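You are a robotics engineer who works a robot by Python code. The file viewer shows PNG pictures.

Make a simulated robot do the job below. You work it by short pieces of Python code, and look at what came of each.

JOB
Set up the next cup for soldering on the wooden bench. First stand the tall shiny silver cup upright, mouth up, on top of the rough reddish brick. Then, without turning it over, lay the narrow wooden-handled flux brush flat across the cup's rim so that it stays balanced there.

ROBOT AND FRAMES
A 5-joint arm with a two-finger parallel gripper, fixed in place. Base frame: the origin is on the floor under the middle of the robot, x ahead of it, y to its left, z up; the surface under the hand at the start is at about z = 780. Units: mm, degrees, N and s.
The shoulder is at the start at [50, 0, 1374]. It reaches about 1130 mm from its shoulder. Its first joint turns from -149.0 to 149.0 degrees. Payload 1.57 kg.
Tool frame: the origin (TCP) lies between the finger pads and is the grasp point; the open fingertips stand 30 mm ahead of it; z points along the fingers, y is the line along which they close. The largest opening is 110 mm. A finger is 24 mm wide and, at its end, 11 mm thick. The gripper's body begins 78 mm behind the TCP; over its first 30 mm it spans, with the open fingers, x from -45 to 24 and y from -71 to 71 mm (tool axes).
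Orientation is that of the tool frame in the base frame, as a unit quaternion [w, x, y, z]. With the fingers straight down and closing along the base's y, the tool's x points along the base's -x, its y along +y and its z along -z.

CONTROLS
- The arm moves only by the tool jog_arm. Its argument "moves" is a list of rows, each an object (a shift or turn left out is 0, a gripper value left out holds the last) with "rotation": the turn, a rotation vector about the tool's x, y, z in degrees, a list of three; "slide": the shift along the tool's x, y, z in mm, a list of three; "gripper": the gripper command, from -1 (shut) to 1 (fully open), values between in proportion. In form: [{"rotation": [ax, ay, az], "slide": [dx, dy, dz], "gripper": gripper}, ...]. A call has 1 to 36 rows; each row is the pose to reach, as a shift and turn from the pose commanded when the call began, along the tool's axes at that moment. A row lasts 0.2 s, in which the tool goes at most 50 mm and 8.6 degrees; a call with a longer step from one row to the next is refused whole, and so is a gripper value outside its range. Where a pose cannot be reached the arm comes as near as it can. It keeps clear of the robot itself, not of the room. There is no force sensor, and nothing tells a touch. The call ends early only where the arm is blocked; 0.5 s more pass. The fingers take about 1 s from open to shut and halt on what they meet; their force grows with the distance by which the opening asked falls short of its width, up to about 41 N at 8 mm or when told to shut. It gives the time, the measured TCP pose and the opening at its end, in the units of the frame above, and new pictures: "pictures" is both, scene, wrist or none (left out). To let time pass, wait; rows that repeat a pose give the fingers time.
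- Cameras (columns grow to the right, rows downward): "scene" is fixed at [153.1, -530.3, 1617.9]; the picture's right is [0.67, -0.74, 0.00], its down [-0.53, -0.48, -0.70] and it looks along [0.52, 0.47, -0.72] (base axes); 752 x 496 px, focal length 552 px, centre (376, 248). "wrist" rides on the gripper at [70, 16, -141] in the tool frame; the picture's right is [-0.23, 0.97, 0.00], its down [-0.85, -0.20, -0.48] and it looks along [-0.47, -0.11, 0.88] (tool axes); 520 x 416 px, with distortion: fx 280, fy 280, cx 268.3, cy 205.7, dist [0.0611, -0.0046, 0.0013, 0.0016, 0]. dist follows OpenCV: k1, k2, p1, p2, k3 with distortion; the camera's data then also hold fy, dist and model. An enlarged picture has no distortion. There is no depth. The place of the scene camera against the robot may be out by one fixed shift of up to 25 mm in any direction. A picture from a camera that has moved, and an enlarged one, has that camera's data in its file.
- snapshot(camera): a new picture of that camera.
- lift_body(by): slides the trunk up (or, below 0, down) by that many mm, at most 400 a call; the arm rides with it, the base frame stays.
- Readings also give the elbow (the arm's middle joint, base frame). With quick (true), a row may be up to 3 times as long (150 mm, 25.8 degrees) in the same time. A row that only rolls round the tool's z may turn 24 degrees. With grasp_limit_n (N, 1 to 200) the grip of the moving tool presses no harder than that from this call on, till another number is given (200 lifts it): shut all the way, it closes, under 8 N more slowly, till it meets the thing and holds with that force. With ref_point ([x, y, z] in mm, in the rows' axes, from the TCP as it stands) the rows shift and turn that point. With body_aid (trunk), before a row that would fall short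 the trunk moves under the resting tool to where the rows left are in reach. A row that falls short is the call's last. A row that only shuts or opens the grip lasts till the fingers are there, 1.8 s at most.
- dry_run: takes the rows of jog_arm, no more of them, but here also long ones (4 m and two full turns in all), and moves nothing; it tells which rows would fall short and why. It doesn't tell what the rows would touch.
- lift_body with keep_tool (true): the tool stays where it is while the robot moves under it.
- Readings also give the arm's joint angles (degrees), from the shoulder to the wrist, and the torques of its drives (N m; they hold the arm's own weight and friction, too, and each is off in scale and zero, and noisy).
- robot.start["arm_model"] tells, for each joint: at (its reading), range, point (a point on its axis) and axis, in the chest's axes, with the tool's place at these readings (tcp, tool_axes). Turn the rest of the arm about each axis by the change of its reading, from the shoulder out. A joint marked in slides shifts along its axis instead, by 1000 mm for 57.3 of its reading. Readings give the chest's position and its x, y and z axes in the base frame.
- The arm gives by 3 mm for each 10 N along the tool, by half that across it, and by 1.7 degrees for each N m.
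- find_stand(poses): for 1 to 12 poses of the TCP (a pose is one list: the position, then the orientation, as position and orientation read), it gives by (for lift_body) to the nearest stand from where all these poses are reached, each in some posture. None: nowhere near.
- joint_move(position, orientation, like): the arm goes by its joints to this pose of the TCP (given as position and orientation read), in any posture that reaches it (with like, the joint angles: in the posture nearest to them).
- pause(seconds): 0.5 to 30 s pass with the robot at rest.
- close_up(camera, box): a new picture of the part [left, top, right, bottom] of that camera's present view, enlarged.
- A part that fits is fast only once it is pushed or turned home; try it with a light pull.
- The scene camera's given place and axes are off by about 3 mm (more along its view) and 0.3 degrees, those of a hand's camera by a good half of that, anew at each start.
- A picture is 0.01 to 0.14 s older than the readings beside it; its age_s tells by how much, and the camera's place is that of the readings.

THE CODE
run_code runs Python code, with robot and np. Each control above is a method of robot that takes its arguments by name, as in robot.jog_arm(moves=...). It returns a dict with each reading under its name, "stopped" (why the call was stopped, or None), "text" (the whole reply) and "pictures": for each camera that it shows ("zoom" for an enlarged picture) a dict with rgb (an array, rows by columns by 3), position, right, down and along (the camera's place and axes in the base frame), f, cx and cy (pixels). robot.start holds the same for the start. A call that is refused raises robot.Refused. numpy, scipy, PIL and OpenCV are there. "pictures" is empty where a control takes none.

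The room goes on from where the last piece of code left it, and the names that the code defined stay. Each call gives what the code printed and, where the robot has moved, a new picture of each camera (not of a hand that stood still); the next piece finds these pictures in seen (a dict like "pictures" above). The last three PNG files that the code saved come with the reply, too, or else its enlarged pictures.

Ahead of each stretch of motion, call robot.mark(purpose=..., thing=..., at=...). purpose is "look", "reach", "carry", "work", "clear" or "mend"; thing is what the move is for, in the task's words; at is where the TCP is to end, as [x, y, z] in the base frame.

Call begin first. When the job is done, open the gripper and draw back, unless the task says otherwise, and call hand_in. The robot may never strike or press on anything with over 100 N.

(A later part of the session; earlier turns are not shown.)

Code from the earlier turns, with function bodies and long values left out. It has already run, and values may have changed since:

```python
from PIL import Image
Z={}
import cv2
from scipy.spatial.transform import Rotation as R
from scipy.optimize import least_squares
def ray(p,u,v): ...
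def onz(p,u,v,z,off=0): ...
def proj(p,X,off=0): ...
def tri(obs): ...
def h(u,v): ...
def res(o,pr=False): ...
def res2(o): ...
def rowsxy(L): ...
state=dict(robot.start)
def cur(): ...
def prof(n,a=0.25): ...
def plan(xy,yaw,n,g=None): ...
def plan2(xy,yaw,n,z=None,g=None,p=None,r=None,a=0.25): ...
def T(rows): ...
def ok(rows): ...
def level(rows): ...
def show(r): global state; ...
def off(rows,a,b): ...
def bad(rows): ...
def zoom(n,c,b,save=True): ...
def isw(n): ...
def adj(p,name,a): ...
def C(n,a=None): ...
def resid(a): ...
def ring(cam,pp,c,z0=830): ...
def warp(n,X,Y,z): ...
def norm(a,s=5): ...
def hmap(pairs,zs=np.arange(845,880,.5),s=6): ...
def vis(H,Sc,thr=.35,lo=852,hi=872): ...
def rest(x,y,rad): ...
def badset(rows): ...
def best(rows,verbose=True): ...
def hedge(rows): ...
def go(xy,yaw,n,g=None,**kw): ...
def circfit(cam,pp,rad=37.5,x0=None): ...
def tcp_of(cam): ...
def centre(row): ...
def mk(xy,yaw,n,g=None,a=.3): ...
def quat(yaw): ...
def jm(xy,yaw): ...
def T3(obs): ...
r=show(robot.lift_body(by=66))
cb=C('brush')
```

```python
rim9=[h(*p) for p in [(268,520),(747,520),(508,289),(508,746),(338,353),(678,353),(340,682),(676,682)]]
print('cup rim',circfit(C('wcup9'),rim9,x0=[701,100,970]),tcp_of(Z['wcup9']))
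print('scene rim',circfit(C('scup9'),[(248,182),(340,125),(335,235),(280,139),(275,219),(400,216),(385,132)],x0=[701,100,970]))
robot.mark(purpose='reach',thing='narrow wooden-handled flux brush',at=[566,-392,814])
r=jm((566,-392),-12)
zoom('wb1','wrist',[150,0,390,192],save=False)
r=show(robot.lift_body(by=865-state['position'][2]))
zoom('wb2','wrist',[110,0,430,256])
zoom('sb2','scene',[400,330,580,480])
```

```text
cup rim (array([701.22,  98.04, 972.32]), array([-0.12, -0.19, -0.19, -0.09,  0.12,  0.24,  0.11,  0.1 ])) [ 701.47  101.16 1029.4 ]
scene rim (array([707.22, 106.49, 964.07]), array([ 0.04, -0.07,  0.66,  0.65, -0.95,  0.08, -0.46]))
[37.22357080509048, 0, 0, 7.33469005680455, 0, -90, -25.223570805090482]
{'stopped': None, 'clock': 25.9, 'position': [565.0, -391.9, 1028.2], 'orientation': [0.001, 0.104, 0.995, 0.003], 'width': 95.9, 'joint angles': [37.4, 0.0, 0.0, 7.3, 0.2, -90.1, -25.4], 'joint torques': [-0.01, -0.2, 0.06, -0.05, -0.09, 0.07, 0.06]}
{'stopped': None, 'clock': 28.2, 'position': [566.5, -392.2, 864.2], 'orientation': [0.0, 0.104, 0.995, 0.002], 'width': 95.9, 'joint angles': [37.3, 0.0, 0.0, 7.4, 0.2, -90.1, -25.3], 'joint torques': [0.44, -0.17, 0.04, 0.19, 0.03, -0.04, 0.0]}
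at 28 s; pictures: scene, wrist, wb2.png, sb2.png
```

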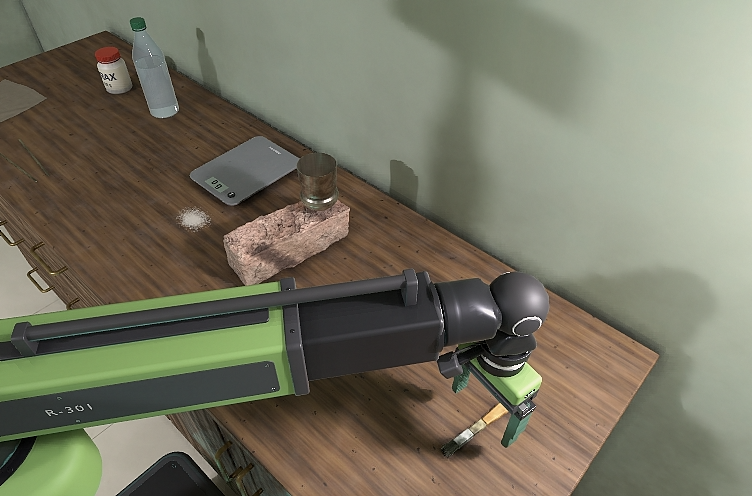

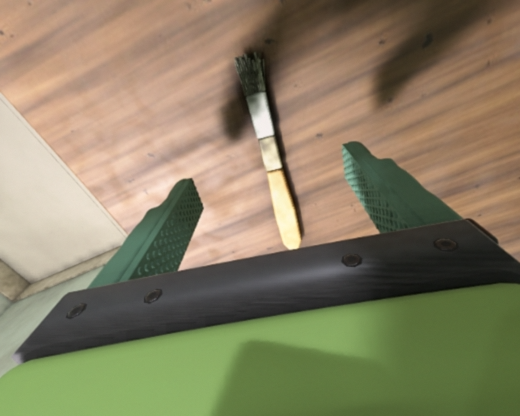

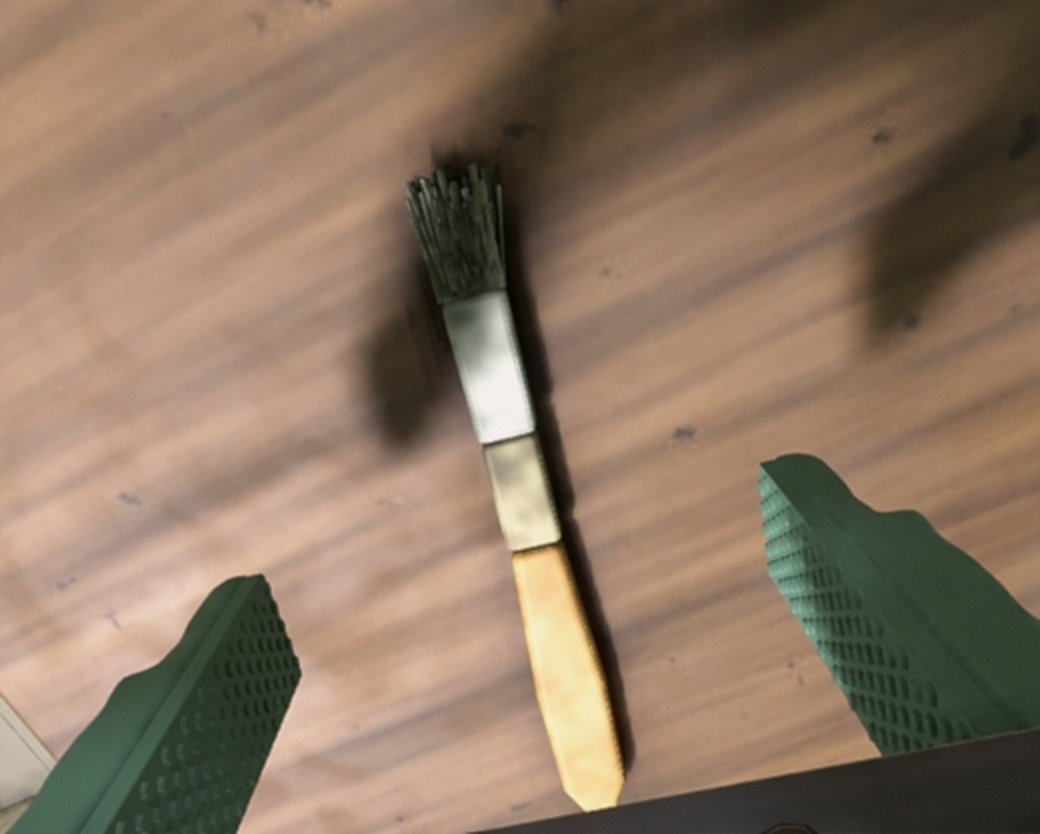

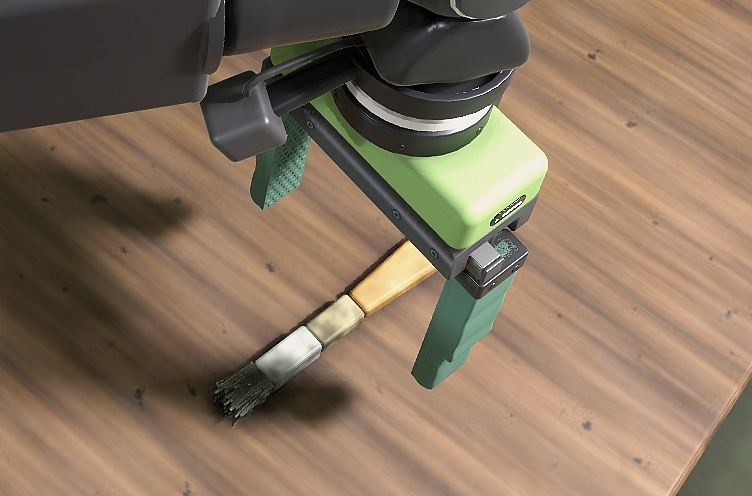

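```python
t=tcp_of(Z['wb2']);print(t,tcp_of(Z['wb1']))
Xb,Yb=np.meshgrid(np.arange(460,680,.5),np.arange(-280,-500,-.5))
def sweep(a,b,mask):
    out=[]
    for z in np.arange(772,792.1,1):
        Na=norm(warp(a,Xb,Yb,z),8);Nb=norm(warp(b,Xb,Yb,z),8)
        bs=max((np.mean((Na*np.roll(Nb,(i,j),(0,1)))[mask]),i,j) for i in range(-6,7,1) for j in range(-6,7,1))
        out.append((z,*np.round(bs,3)))
    return np.array(out)
lat=(Yb+392)+0.21*(Xb-566)
valid=(warp('wb1',Xb,Yb,782.).min(2)>0)&(warp('wb2',Xb,Yb,782.).min(2)>0)
valid=cv2.erode(valid.astype(np.uint8),np.ones((25,25)))>0
mask=valid&(abs(lat)>20)&((abs(lat)<50)|(Xb<555))&(Xb<620)
np.set_printoptions(precision=3,suppress=True)
print(sweep('wb1','wb2',mask))
Image.fromarray(np.hstack([warp(n,Xb,Yb,782.) for n in ('wb1','wb2','brush')])).save('o.png')
for a,b in [((683,434),(268,178)),((516,130),(148,360)),((881,137),None)]:
    if b: print(tri([(C('wb2')['position'],ray(C('wb2'),*h(*a))),(C('brush')['position'],ray(C('brush'),*b))]))
Rt=R.from_euler('z',-12,degrees=True)
for nm,uv in dict(tip=(455,175),f0=(475,297),f1=(509,440),o1=(536,548),end=(600,812)).items():
    p=onz(C('wb2'),*h(*uv),791);print(nm,p,Rt.inv().apply(p-t))
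for uv in [(761,464),(262,576),(767,570),(300,675)]:
    print(Rt.inv().apply(onz(C('wb2'),*h(*uv),t[2]-30)-t))
```

```text
[ 564.98 -391.71  863.75] [ 564.26 -391.39 1028.21]
[[772.      0.613  -1.     -2.   ]
 [773.      0.622  -1.     -2.   ]
 [774.      0.629  -1.     -2.   ]
 [775.      0.634  -1.     -2.   ]
 [776.      0.642  -1.     -1.   ]
 [777.      0.649   0.     -1.   ]
 [778.      0.655   0.     -1.   ]
 [779.      0.657   0.     -1.   ]
 [780.      0.657   0.     -1.   ]
 [781.      0.654   0.     -1.   ]
 [782.      0.649   0.     -1.   ]
 [783.      0.641   0.     -1.   ]
 [784.      0.631   1.     -1.   ]
 [785.      0.62    1.      0.   ]
 [786.      0.612   1.      0.   ]
 [787.      0.603   1.      0.   ]
 [788.      0.591   2.      0.   ]
 [789.      0.578   2.      0.   ]
 [790.      0.562   2.      0.   ]
 [791.      0.544   3.      0.   ]
 [792.      0.525   3.      0.   ]]
(array([ 567.622, -351.642,  784.68 ]), [np.float64(0.5593481178772054), np.float64(0.5593481178772383)])
(array([ 493.671, -360.766,  784.45 ]), [np.float64(0.09677085154993886), np.float64(0.09677085154989341)])
tip [ 495.714 -375.396  791.   ] [-71.149   1.556 -72.746]
f0 [ 518.316 -382.01   791.   ] [-47.666  -0.214 -72.746]
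f1 [ 549.469 -388.607  791.   ] [-15.822  -0.19  -72.746]
o1 [ 576.363 -393.98   791.   ] [ 11.601   0.146 -72.746]
end [ 657.48  -410.751  791.   ] [ 94.432   0.606 -72.746]
[-11.606  47.702 -30.   ]
[-11.374 -51.633 -30.   ]
[ 10.178  46.641 -30.   ]
[ 11.766 -51.798 -30.   ]
at 28 s; pictures: o.png
```

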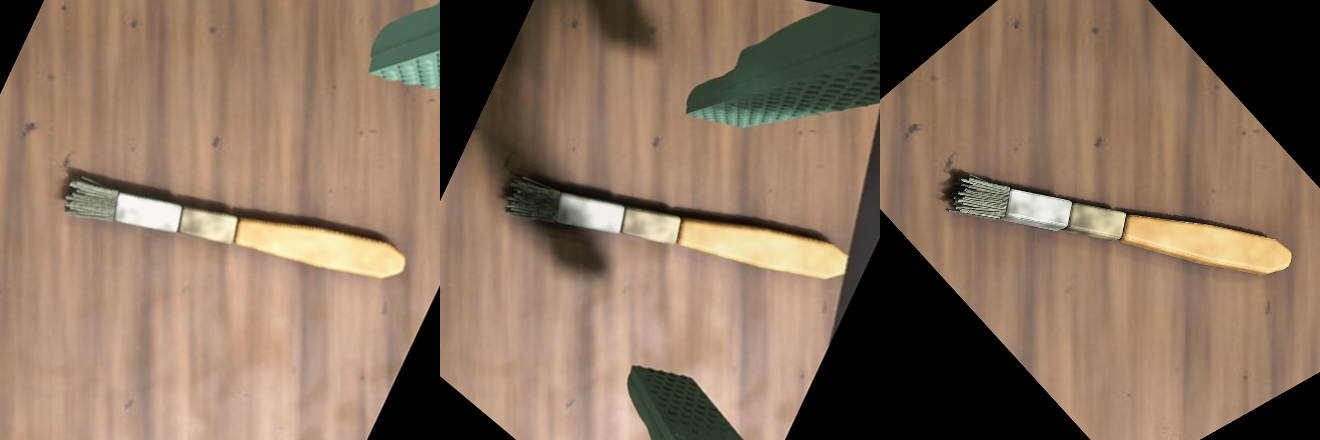

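```python
r=show(robot.lift_body(by=813-864.0))
r=show(robot.jog_arm(moves=[dict(slide=[0,1.5,0],gripper=0.3),dict(slide=[0,1.5,0],gripper=-1)],grasp_limit_n=22))
zoom('wb3','wrist',[110,20,430,276])
zoom('sb3','scene',[410,370,550,480])
print(tcp_of(Z['wb3']))
```

```text
{'stopped': None, 'clock': 29.3, 'position': [566.9, -393.5, 813.2], 'orientation': [0.001, 0.104, 0.995, 0.001], 'width': 95.9, 'joint angles': [37.3, 0.0, 0.0, 7.4, 0.1, -90.0, -25.3], 'joint torques': [0.0, -0.21, 0.08, -0.07, -0.01, -0.02, 0.01]}
{'stopped': None, 'clock': 33.2, 'position': [565.8, -391.6, 813.4], 'orientation': [0.001, 0.104, 0.995, 0.0], 'width': 13.1, 'joint angles': [37.3, 0.0, 0.0, 7.3, 0.2, -90.0, -25.3], 'joint torques': [0.25, -0.19, 0.08, -0.29, 0.01, 0.01, 0.02]}
[ 566.002 -391.184  814.449]
at 33 s; pictures: scene, wrist, wb3.png, sb3.png
```

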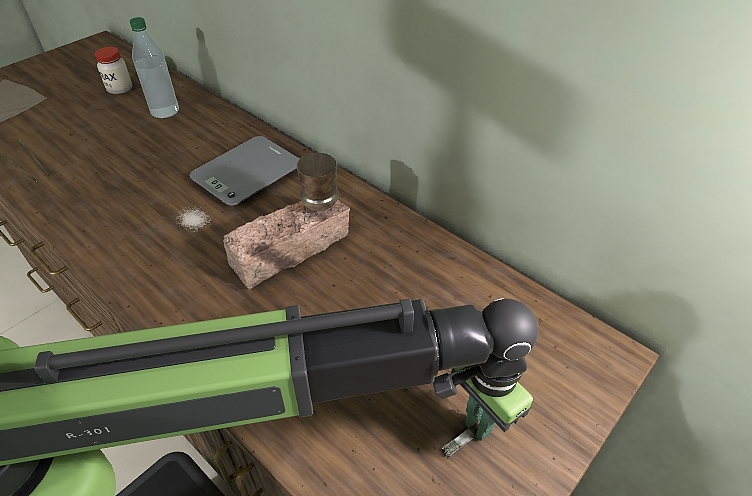

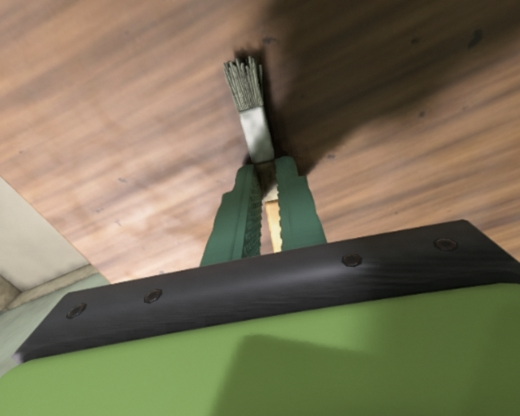

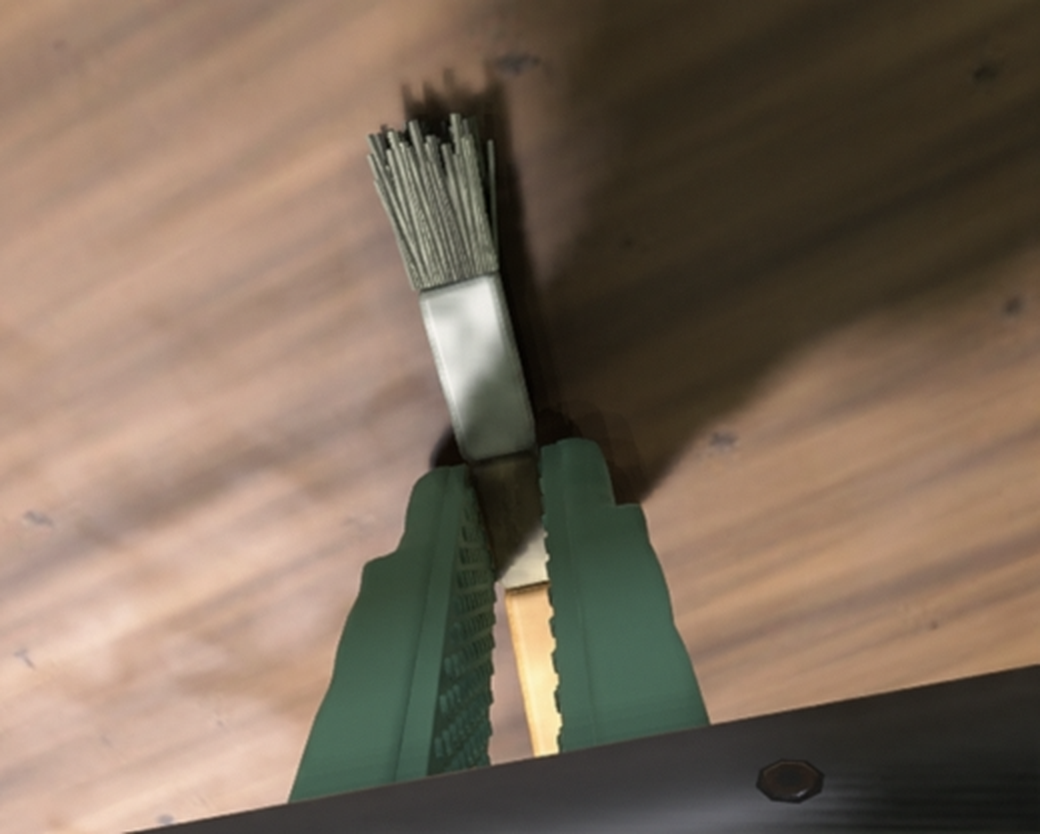

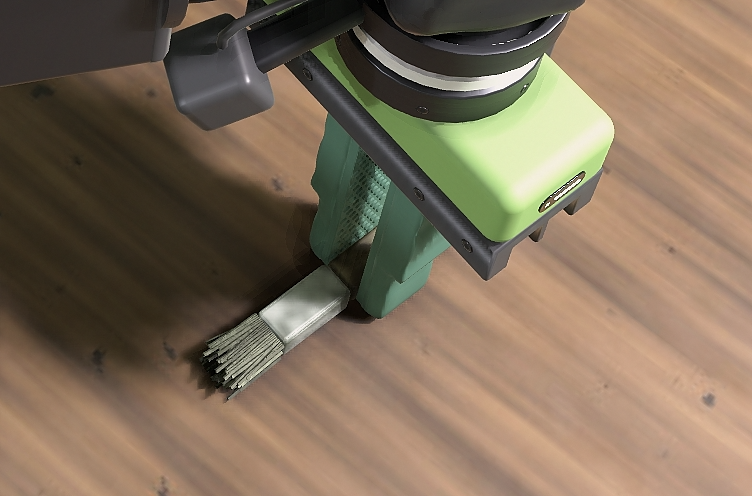

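```python
robot.mark(purpose='carry',thing='narrow wooden-handled flux brush',at=[695,101.5,1003])
ZB=813.3
r=show(robot.lift_body(by=1032-ZB))
zoom('wb4','wrist',[110,20,430,276])
zoom('sb4','scene',[440,240,600,400])
```

```text
{'stopped': None, 'clock': 36.1, 'position': [565.9, -390.0, 1032.2], 'orientation': [0.001, 0.104, 0.995, 0.0], 'width': 13.1, 'joint angles': [37.2, 0.0, 0.0, 7.3, 0.1, -90.0, -25.2], 'joint torques': [0.51, -0.22, 0.1, -0.23, 0.07, 0.01, -0.02]}
at 36 s; pictures: scene, wrist, wb4.png, sb4.png
```

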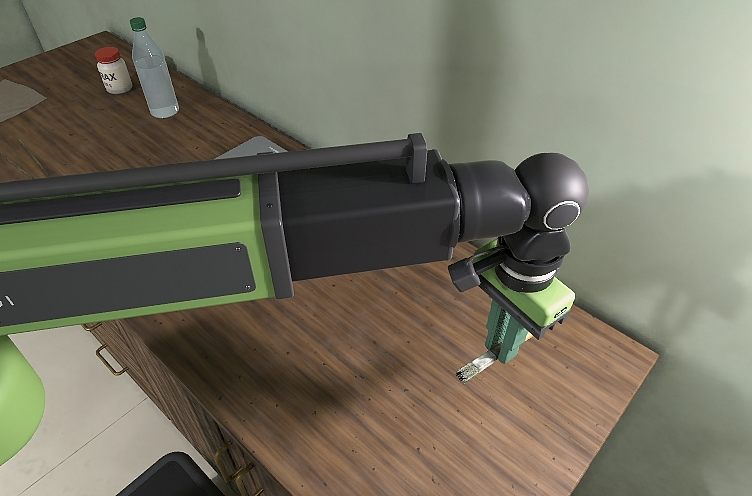

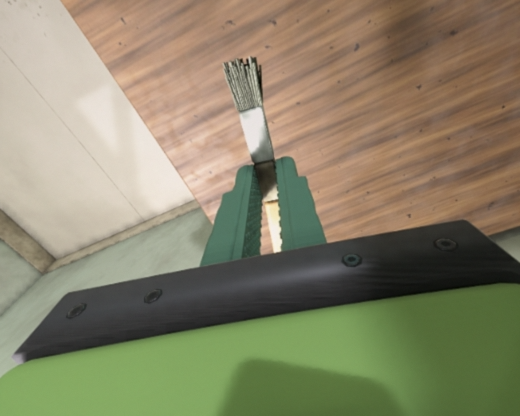

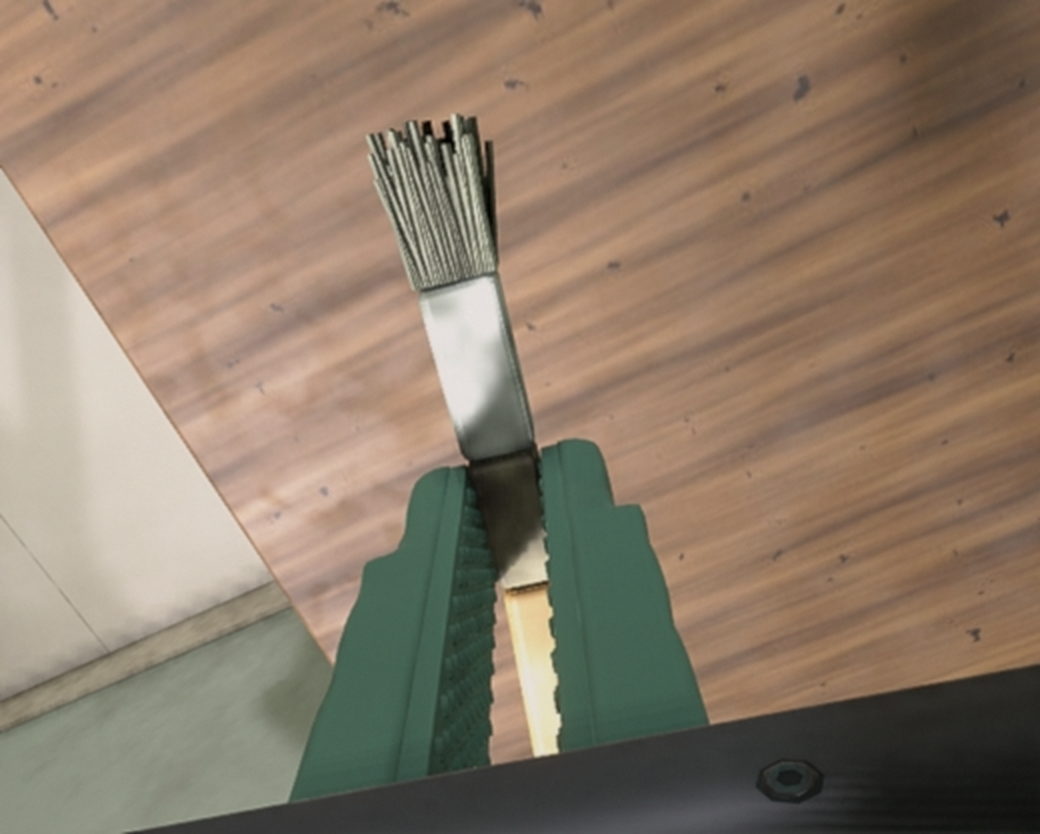

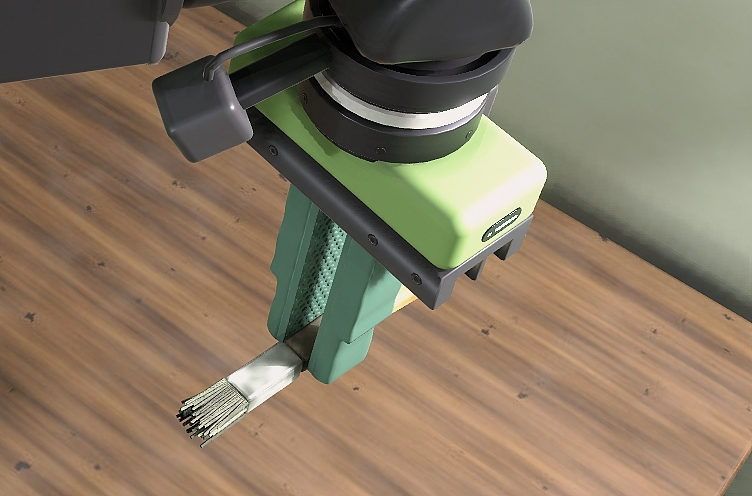

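```python
r=jm((695,101.5),-12)
zoom('wb5','wrist',[130,30,410,254])
zoom('sb5','scene',[255,115,385,235])
print(tcp_of(Z['wb5']))
```

```text
[-8.942973958852392, 0, 0, 7.616879693315959, 0, -90, 20.94297395885239]
{'stopped': None, 'clock': 38.6, 'position': [694.8, 101.4, 1033.7], 'orientation': [0.001, 0.104, 0.995, 0.0], 'width': 13.0, 'joint angles': [-8.9, 0.0, 0.0, 7.6, 0.0, -89.9, 20.9], 'joint torques': [-0.11, -0.25, 0.07, 0.45, 0.08, 0.02, 0.01]}
[ 694.052  102.483 1033.587]
at 39 s; pictures: scene, wrist, wb5.png, sb5.png
```

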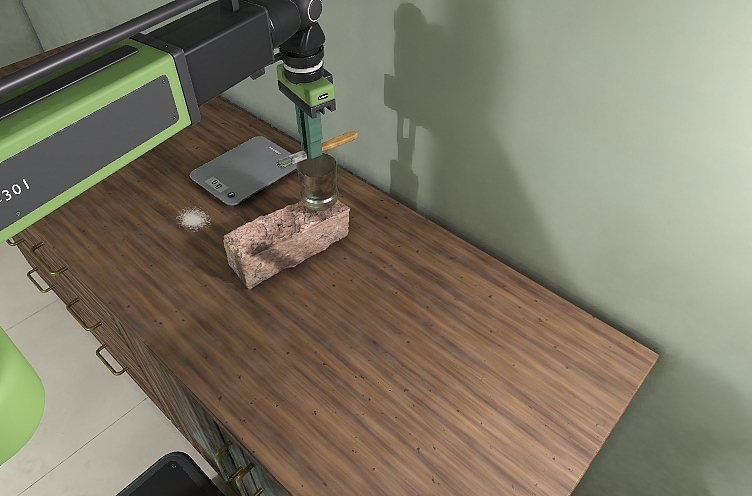

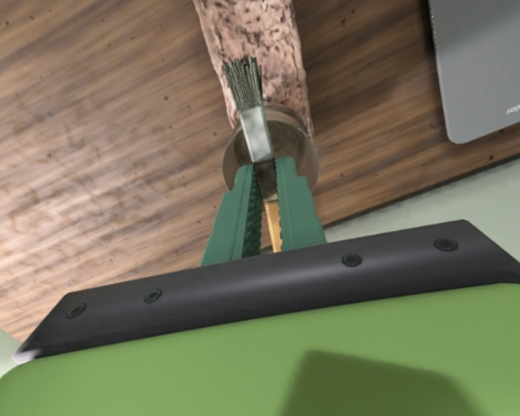

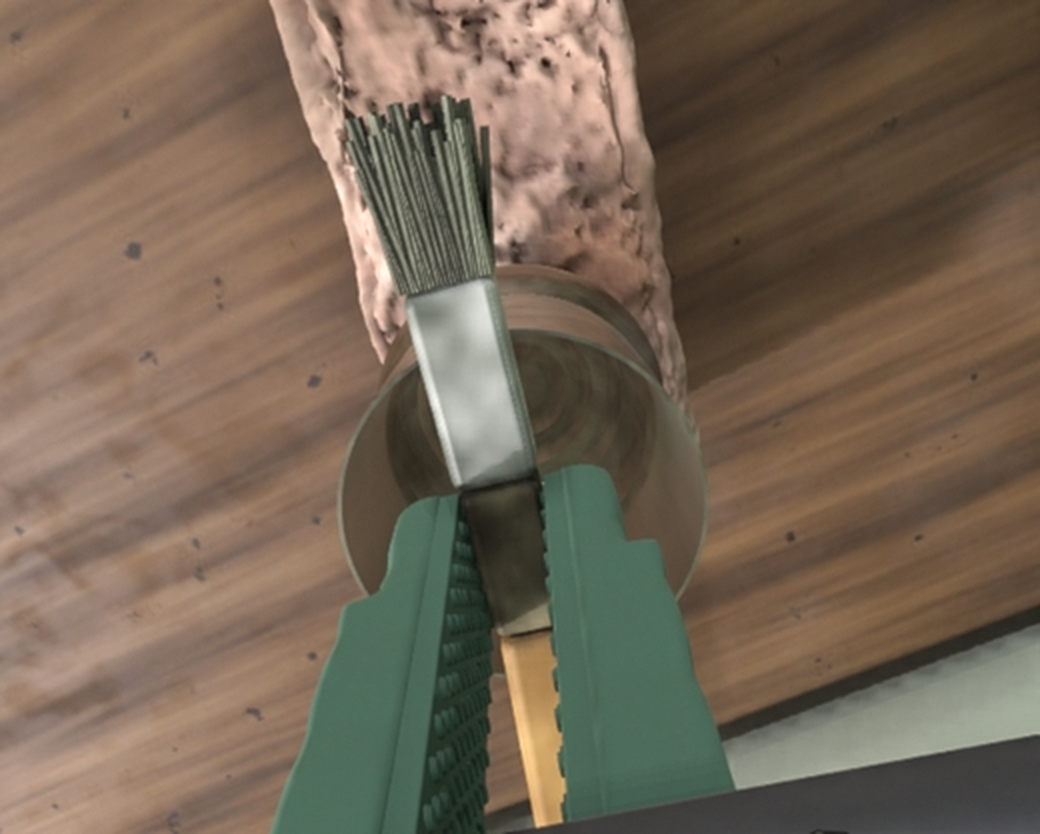

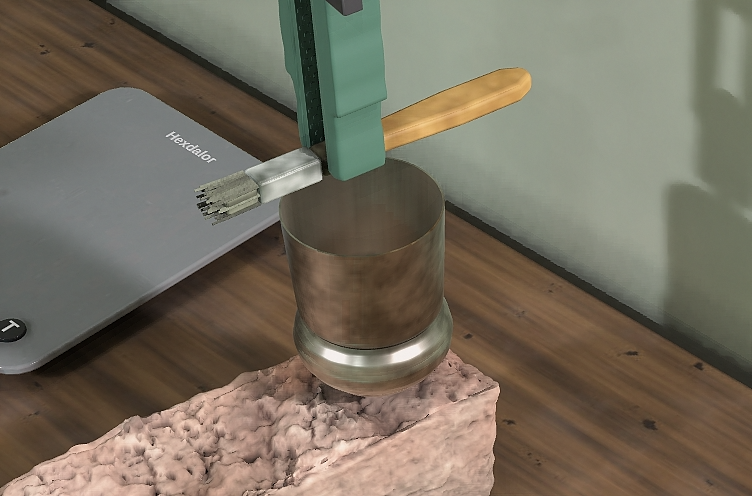

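```python
t=tcp_of(Z['wb5'])
a=circfit(C('wb5'),[h(*p) for p in [(340,505),(707,505),(540,331),(395,375),(650,374),(362,592),(684,590)]],x0=[701,100,970]);print(a,Rt.inv().apply(a[0]-t))
for uv in [(450,289),(497,485),(526,633)]:
    print(Rt.inv().apply(onz(C('wb5'),*h(*uv),t[2]-23)-t))
c=C('sb5')
srim=[(279,205),(445,203),(362,254),(305,241),(420,238),(395,160),(428,174)]
# height of rim and of brush underside along scene rays, on known vertical lines
def onplane(cam,uv,p0,nrm):
    d=ray(cam,*uv);o=cam['position'];return o+d*((p0-o)@nrm)/(d@nrm)
ny=Rt.apply([0,1,0]); T0=np.array([694.5,101.7,1033.3])
for z in (966,969,972,975):
    Q=np.array([onz(c,*uv,z) for uv in srim]);f=least_squares(lambda a:np.hypot(Q[:,0]-a[0],Q[:,1]-a[1])-a[2],[700,100,38]);print(z,f.x)
print('ferrule under',[onplane(c,uv,T0-7*ny,ny) for uv in [(262,203),(322,181)]],'top',[onplane(c,uv,T0-7*ny,ny) for uv in [(260,184),(321,162)]])
print('handle under',[onplane(c,uv,T0-7*ny,ny) for uv in [(386,149),(450,128),(520,100)]])
print('finger',[onplane(c,uv,T0-17.5*ny,ny) for uv in [(342,181),(385,165)]])
```

```text
(array([699.842,  99.039, 973.405]), array([-0.439, -0.242, -0.278,  0.356,  0.259,  0.225,  0.103])) [  6.38   -2.165 -60.182]
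[-45.745  -1.672 -23.   ]
[-14.334  -2.012 -23.   ]
[ 13.281  -3.424 -23.   ]
966 [706.057 104.526  36.931]
969 [703.478 101.49   36.758]
972 [700.899  98.454  36.584]
975 [698.32   95.418  36.411]
ferrule under [array([649.117, 104.19 , 998.598]), array([678.53 ,  97.938, 997.38 ])] top [array([ 649.329,  104.145, 1008.662]), array([ 679.005,   97.837, 1007.38 ])]
handle under [array([ 711.117,   91.012, 1000.526]), array([744.144,  83.991, 997.908]), array([781.534,  76.044, 997.677])]
finger [array([ 680.567,   86.771, 1001.879]), array([ 702.077,   82.198, 1001.073])]
at 39 s; pictures: none, as the robot has not moved
```

```python
r=show(robot.lift_body(by=-27))
zoom('wb6','wrist',[130,30,410,254])
zoom('sb6','scene',[265,130,375,215])
t=tcp_of(Z['wb6']);print(t)
```

```text
{'stopped': None, 'clock': 39.6, 'position': [694.2, 101.6, 1005.8], 'orientation': [0.001, 0.104, 0.995, 0.0], 'width': 13.1, 'joint angles': [-8.9, 0.0, 0.0, 7.6, 0.1, -89.9, 20.9], 'joint torques': [-0.1, -0.21, 0.1, 0.18, 0.02, 0.06, 0.0]}
[ 693.814  102.221 1007.294]
at 40 s; pictures: scene, wrist, wb6.png, sb6.png
```

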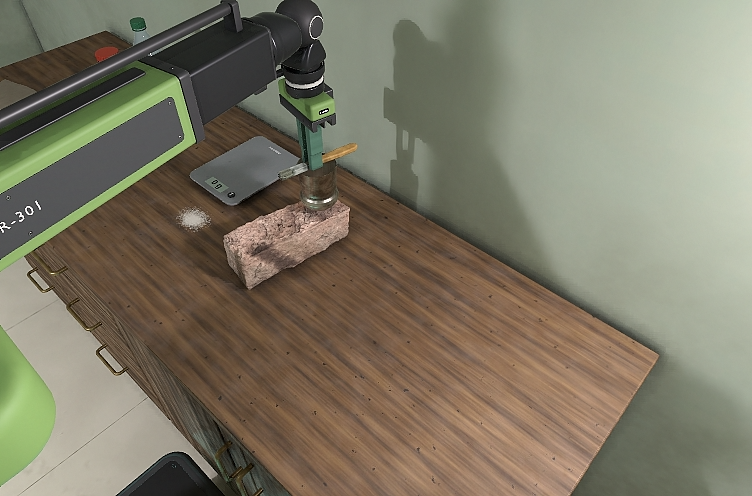

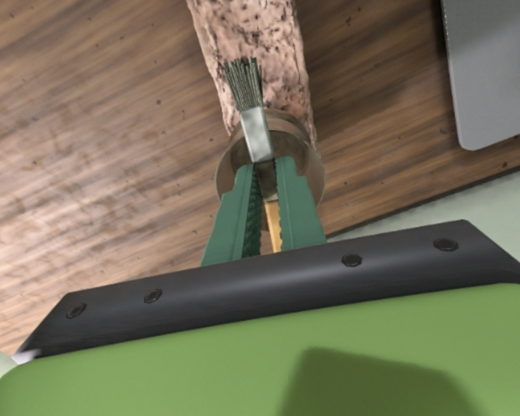

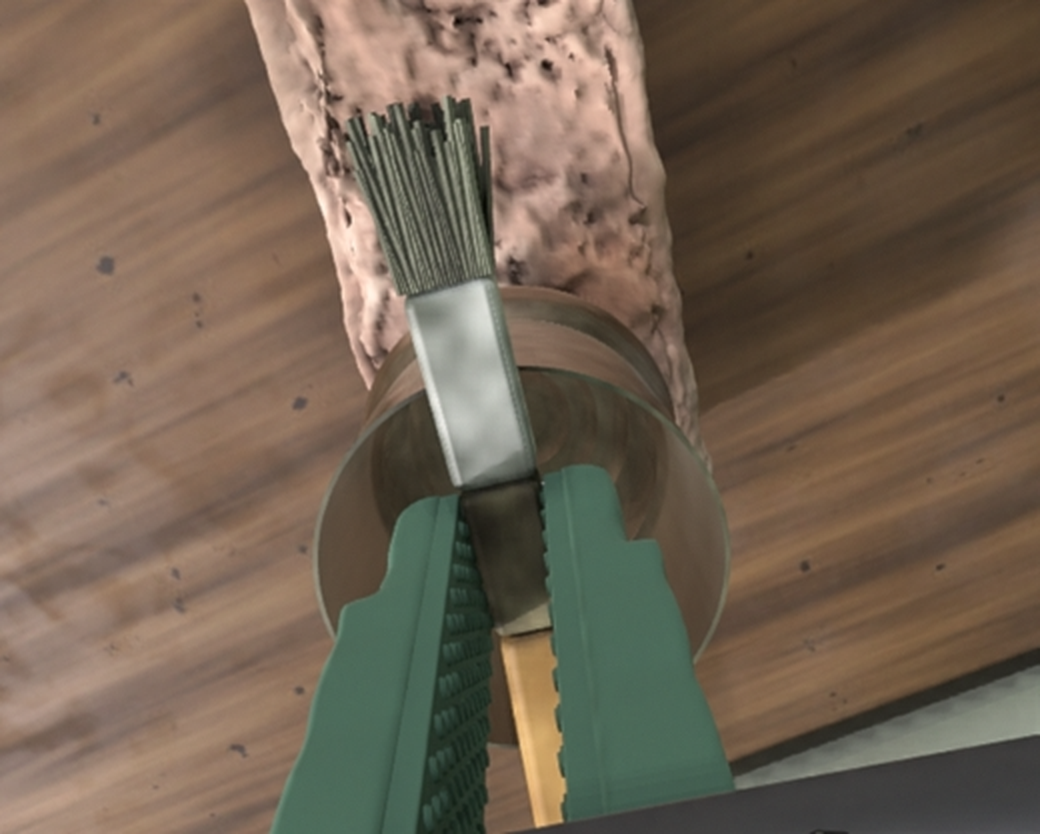

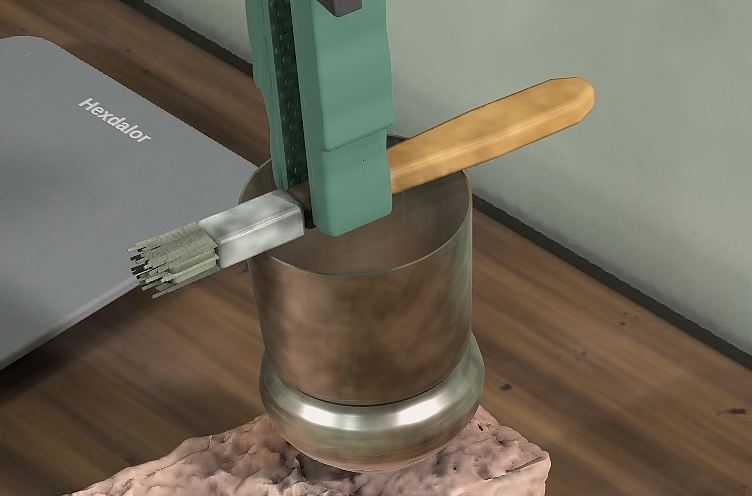

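```python
a=circfit(C('wb6'),[h(*p) for p in [(316,560),(729,560),(540,368),(380,420),(665,418),(334,638),(697,660),(505,745)]],x0=[701,100,970]);print(a,Rt.inv().apply(a[0]-t))
c=C('sb6')
srim=[(238,205),(471,205),(350,274),(275,260),(430,256),(462,172),(262,167),(400,138)]
zr=971
Q=np.array([onz(c,*uv,zr) for uv in srim]);f=least_squares(lambda a:np.hypot(Q[:,0]-a[0],Q[:,1]-a[1])-a[2],[700,100,38]);print(f.x,f.fun)
c0=np.r_[f.x[:2],zr]
for uv,w in [((220,269),7),((262,254),7),((303,237),7),((393,194),6.5),((462,170),7.5),((520,147),8.5)]:
    print(uv,Rt.inv().apply(onplane(c,uv,c0-w*ny,ny)-c0))
```

```text
(array([700.336,  98.245, 973.101]), array([-0.059, -0.1  , -0.066, -0.032,  0.065,  0.217,  0.19 , -0.219])) [  7.206  -2.533 -34.193]
[700.632  99.025  37.15 ] [ 0.359  0.097 -0.7    0.288  0.266  0.154 -0.246 -0.218]
(220, 269) [-53.487  -7.      2.219]
(262, 254) [-38.453  -7.      1.281]
(303, 237) [-23.49   -7.      1.249]
(393, 194) [10.447 -6.5    2.935]
(462, 170) [36.025 -7.5    1.971]
(520, 147) [57.894 -8.5    2.379]
at 40 s; pictures: none, as the robot has not moved
```

```python
r=show(robot.lift_body(by=-1.5))
robot.mark(purpose='clear',thing='narrow wooden-handled flux brush',at=[694,101.5,1125])
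r=show(robot.jog_arm(moves=[dict(gripper=-0.68),dict(gripper=-0.42)]))
zoom('wb7','wrist',[130,30,410,254])
zoom('sb7','scene',[265,130,375,215])
```

```text
{'stopped': None, 'clock': 40.4, 'position': [696.0, 102.1, 1004.8], 'orientation': [0.004, 0.105, 0.994, 0.001], 'width': 13.2, 'joint angles': [-9.0, 0.0, 0.0, 7.5, 0.0, -89.7, 20.9], 'joint torques': [-0.47, -0.22, 0.07, -0.68, -0.02, -0.2, 0.06]}
{'stopped': None, 'clock': 41.1, 'position': [695.5, 102.2, 1003.2], 'orientation': [0.002, 0.105, 0.994, 0.0], 'width': 32.1, 'joint angles': [-9.0, 0.0, 0.0, 7.5, -0.1, -89.7, 20.9], 'joint torques': [-0.26, -0.21, 0.09, 0.23, 0.02, -0.05, 0.01]}
at 41 s; pictures: scene, wrist, wb7.png, sb7.png
```

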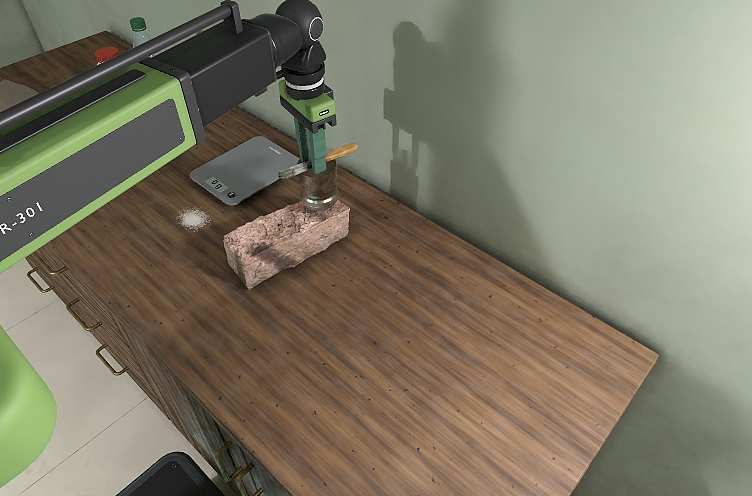

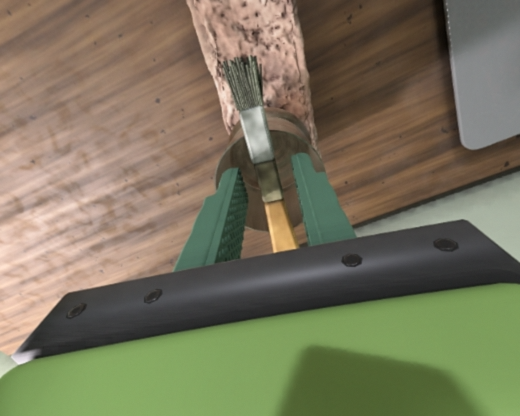

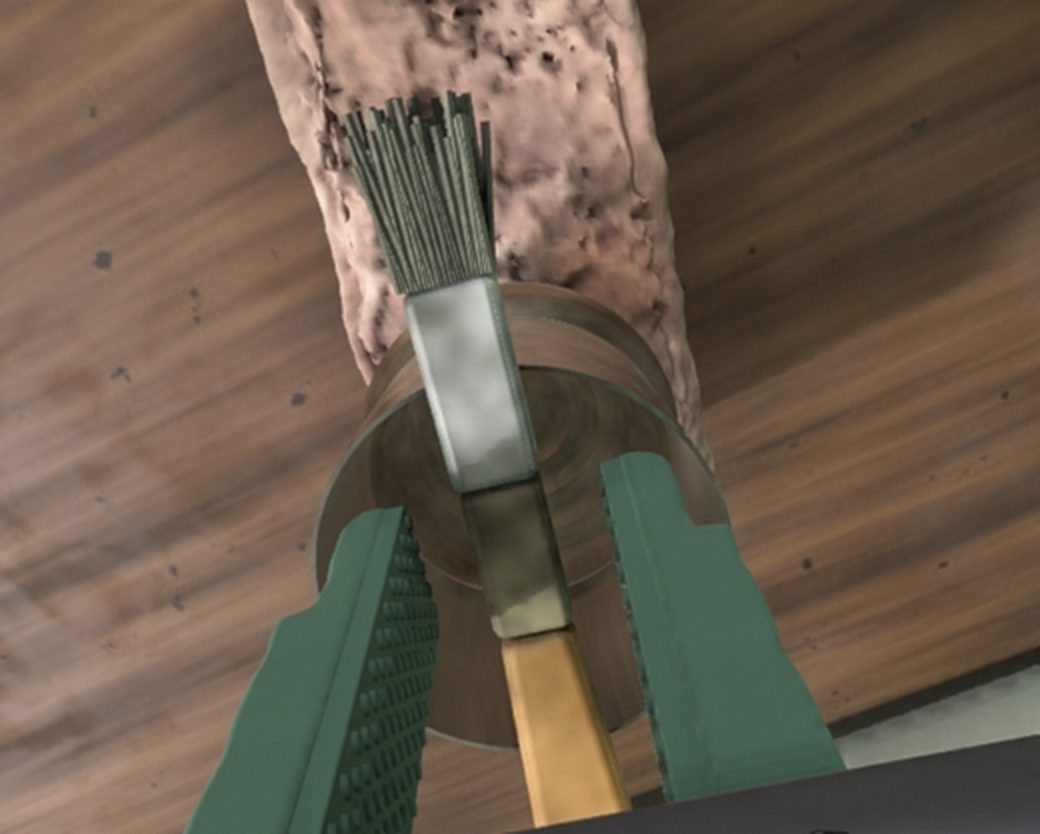

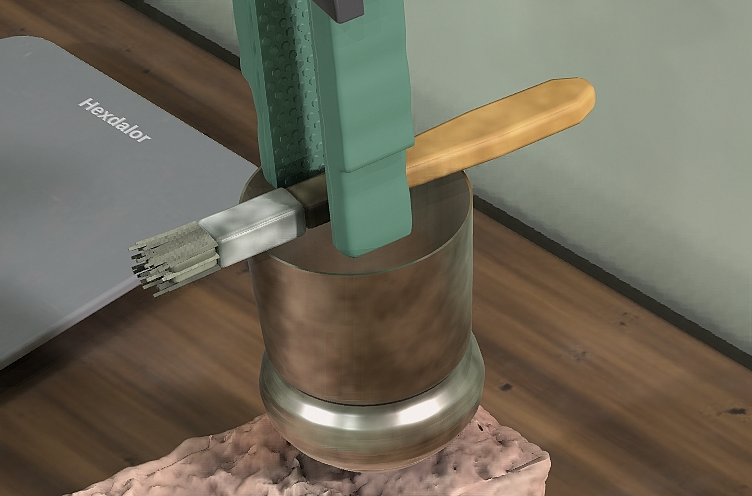

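```python
r=show(robot.lift_body(by=130))
zoom('sb8','scene',[265,130,375,215],save=False)
r=show(robot.pause(seconds=2))
zoom('sb9','scene',[265,130,375,215])
zoom('wb9','wrist',[160,30,380,206])
g=lambda n: cv2.cvtColor(Z[n]['rgb'],cv2.COLOR_RGB2GRAY).astype(np.float32)
for nm,sl in dict(bristles=np.s_[200:310,110:300],handle=np.s_[60:170,470:620],cup=np.s_[290:470,240:500]).items():
    print(nm,cv2.phaseCorrelate(g('sb8')[sl].copy(),g('sb9')[sl].copy()),cv2.phaseCorrelate(g('sb7')[sl].copy(),g('sb9')[sl].copy()))
```

```text
{'stopped': None, 'clock': 43.0, 'position': [694.6, 100.8, 1134.8], 'orientation': [0.002, 0.105, 0.994, 0.0], 'width': 32.1, 'joint angles': [-9.0, 0.0, 0.0, 7.5, -0.1, -89.7, 20.9], 'joint torques': [0.04, -0.19, 0.13, 0.25, 0.0, -0.01, 0.02]}
{'stopped': None, 'clock': 45.0, 'position': [694.7, 100.8, 1134.4], 'orientation': [0.002, 0.105, 0.994, 0.0], 'width': 32.1, 'joint angles': [-9.0, 0.0, 0.0, 7.5, -0.1, -89.7, 20.9], 'joint torques': [0.1, -0.22, 0.09, -0.11, 0.0, 0.01, 0.03]}
bristles ((0.006297249330003751, 0.008272702784175578), 0.9986600542441011) ((0.12584593398077004, -0.03287210580517552), 0.8431824019385709)
handle ((0.03937982849170396, 0.0011656181874215576), 0.9873734206623501) ((-0.07460937931743672, 0.0011879412862043637), 0.9696121707492404)
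cup ((0.009116850585087377, -0.011757220767904641), 0.9920371814617894) ((-0.003275047620860505, -0.008044960252689748), 0.9429619928053867)
at 45 s; pictures: scene, wrist, sb9.png, wb9.png
```

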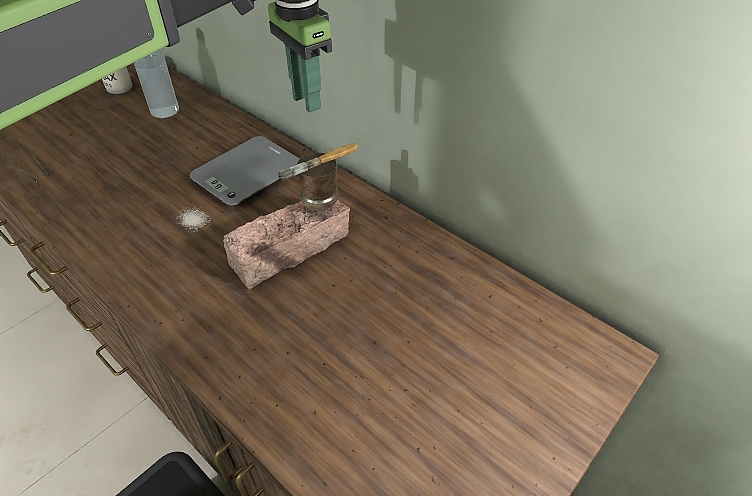

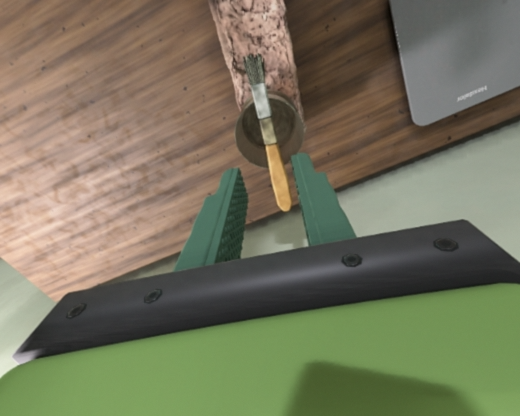

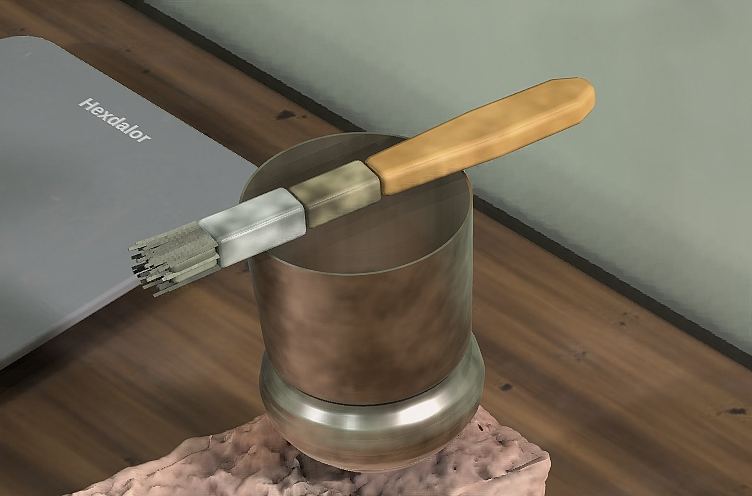

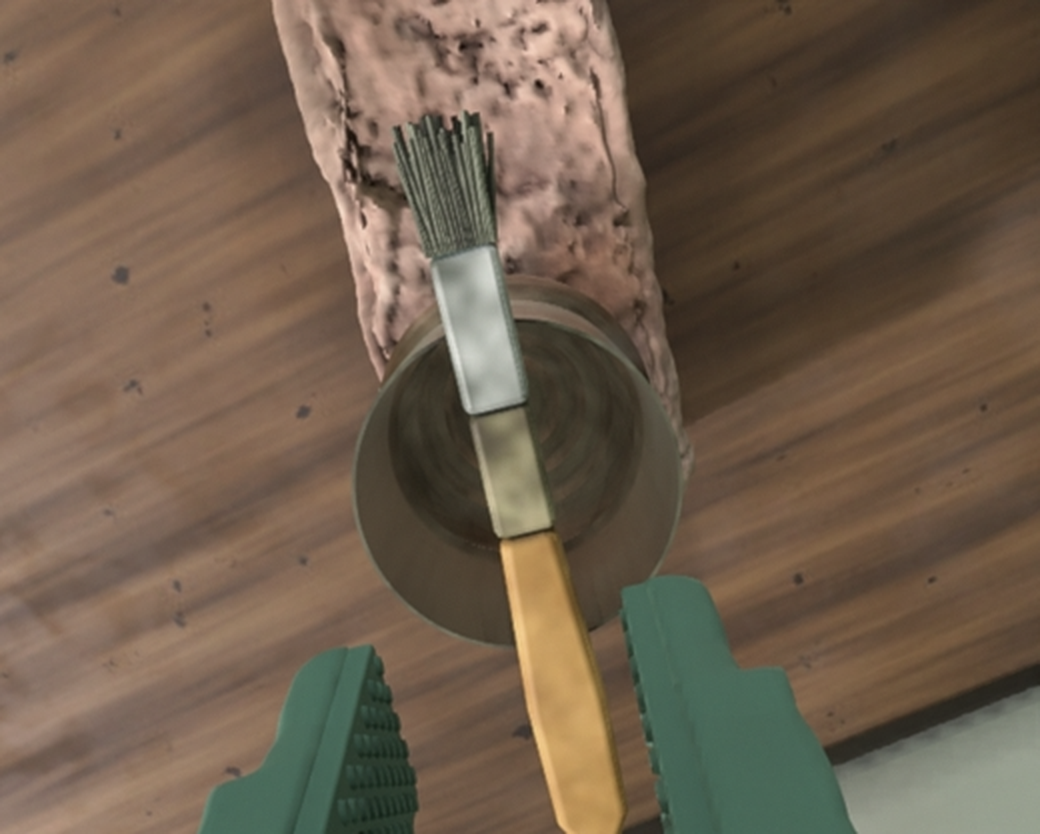

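Request:
hand_in()

```text
Handed in.
```

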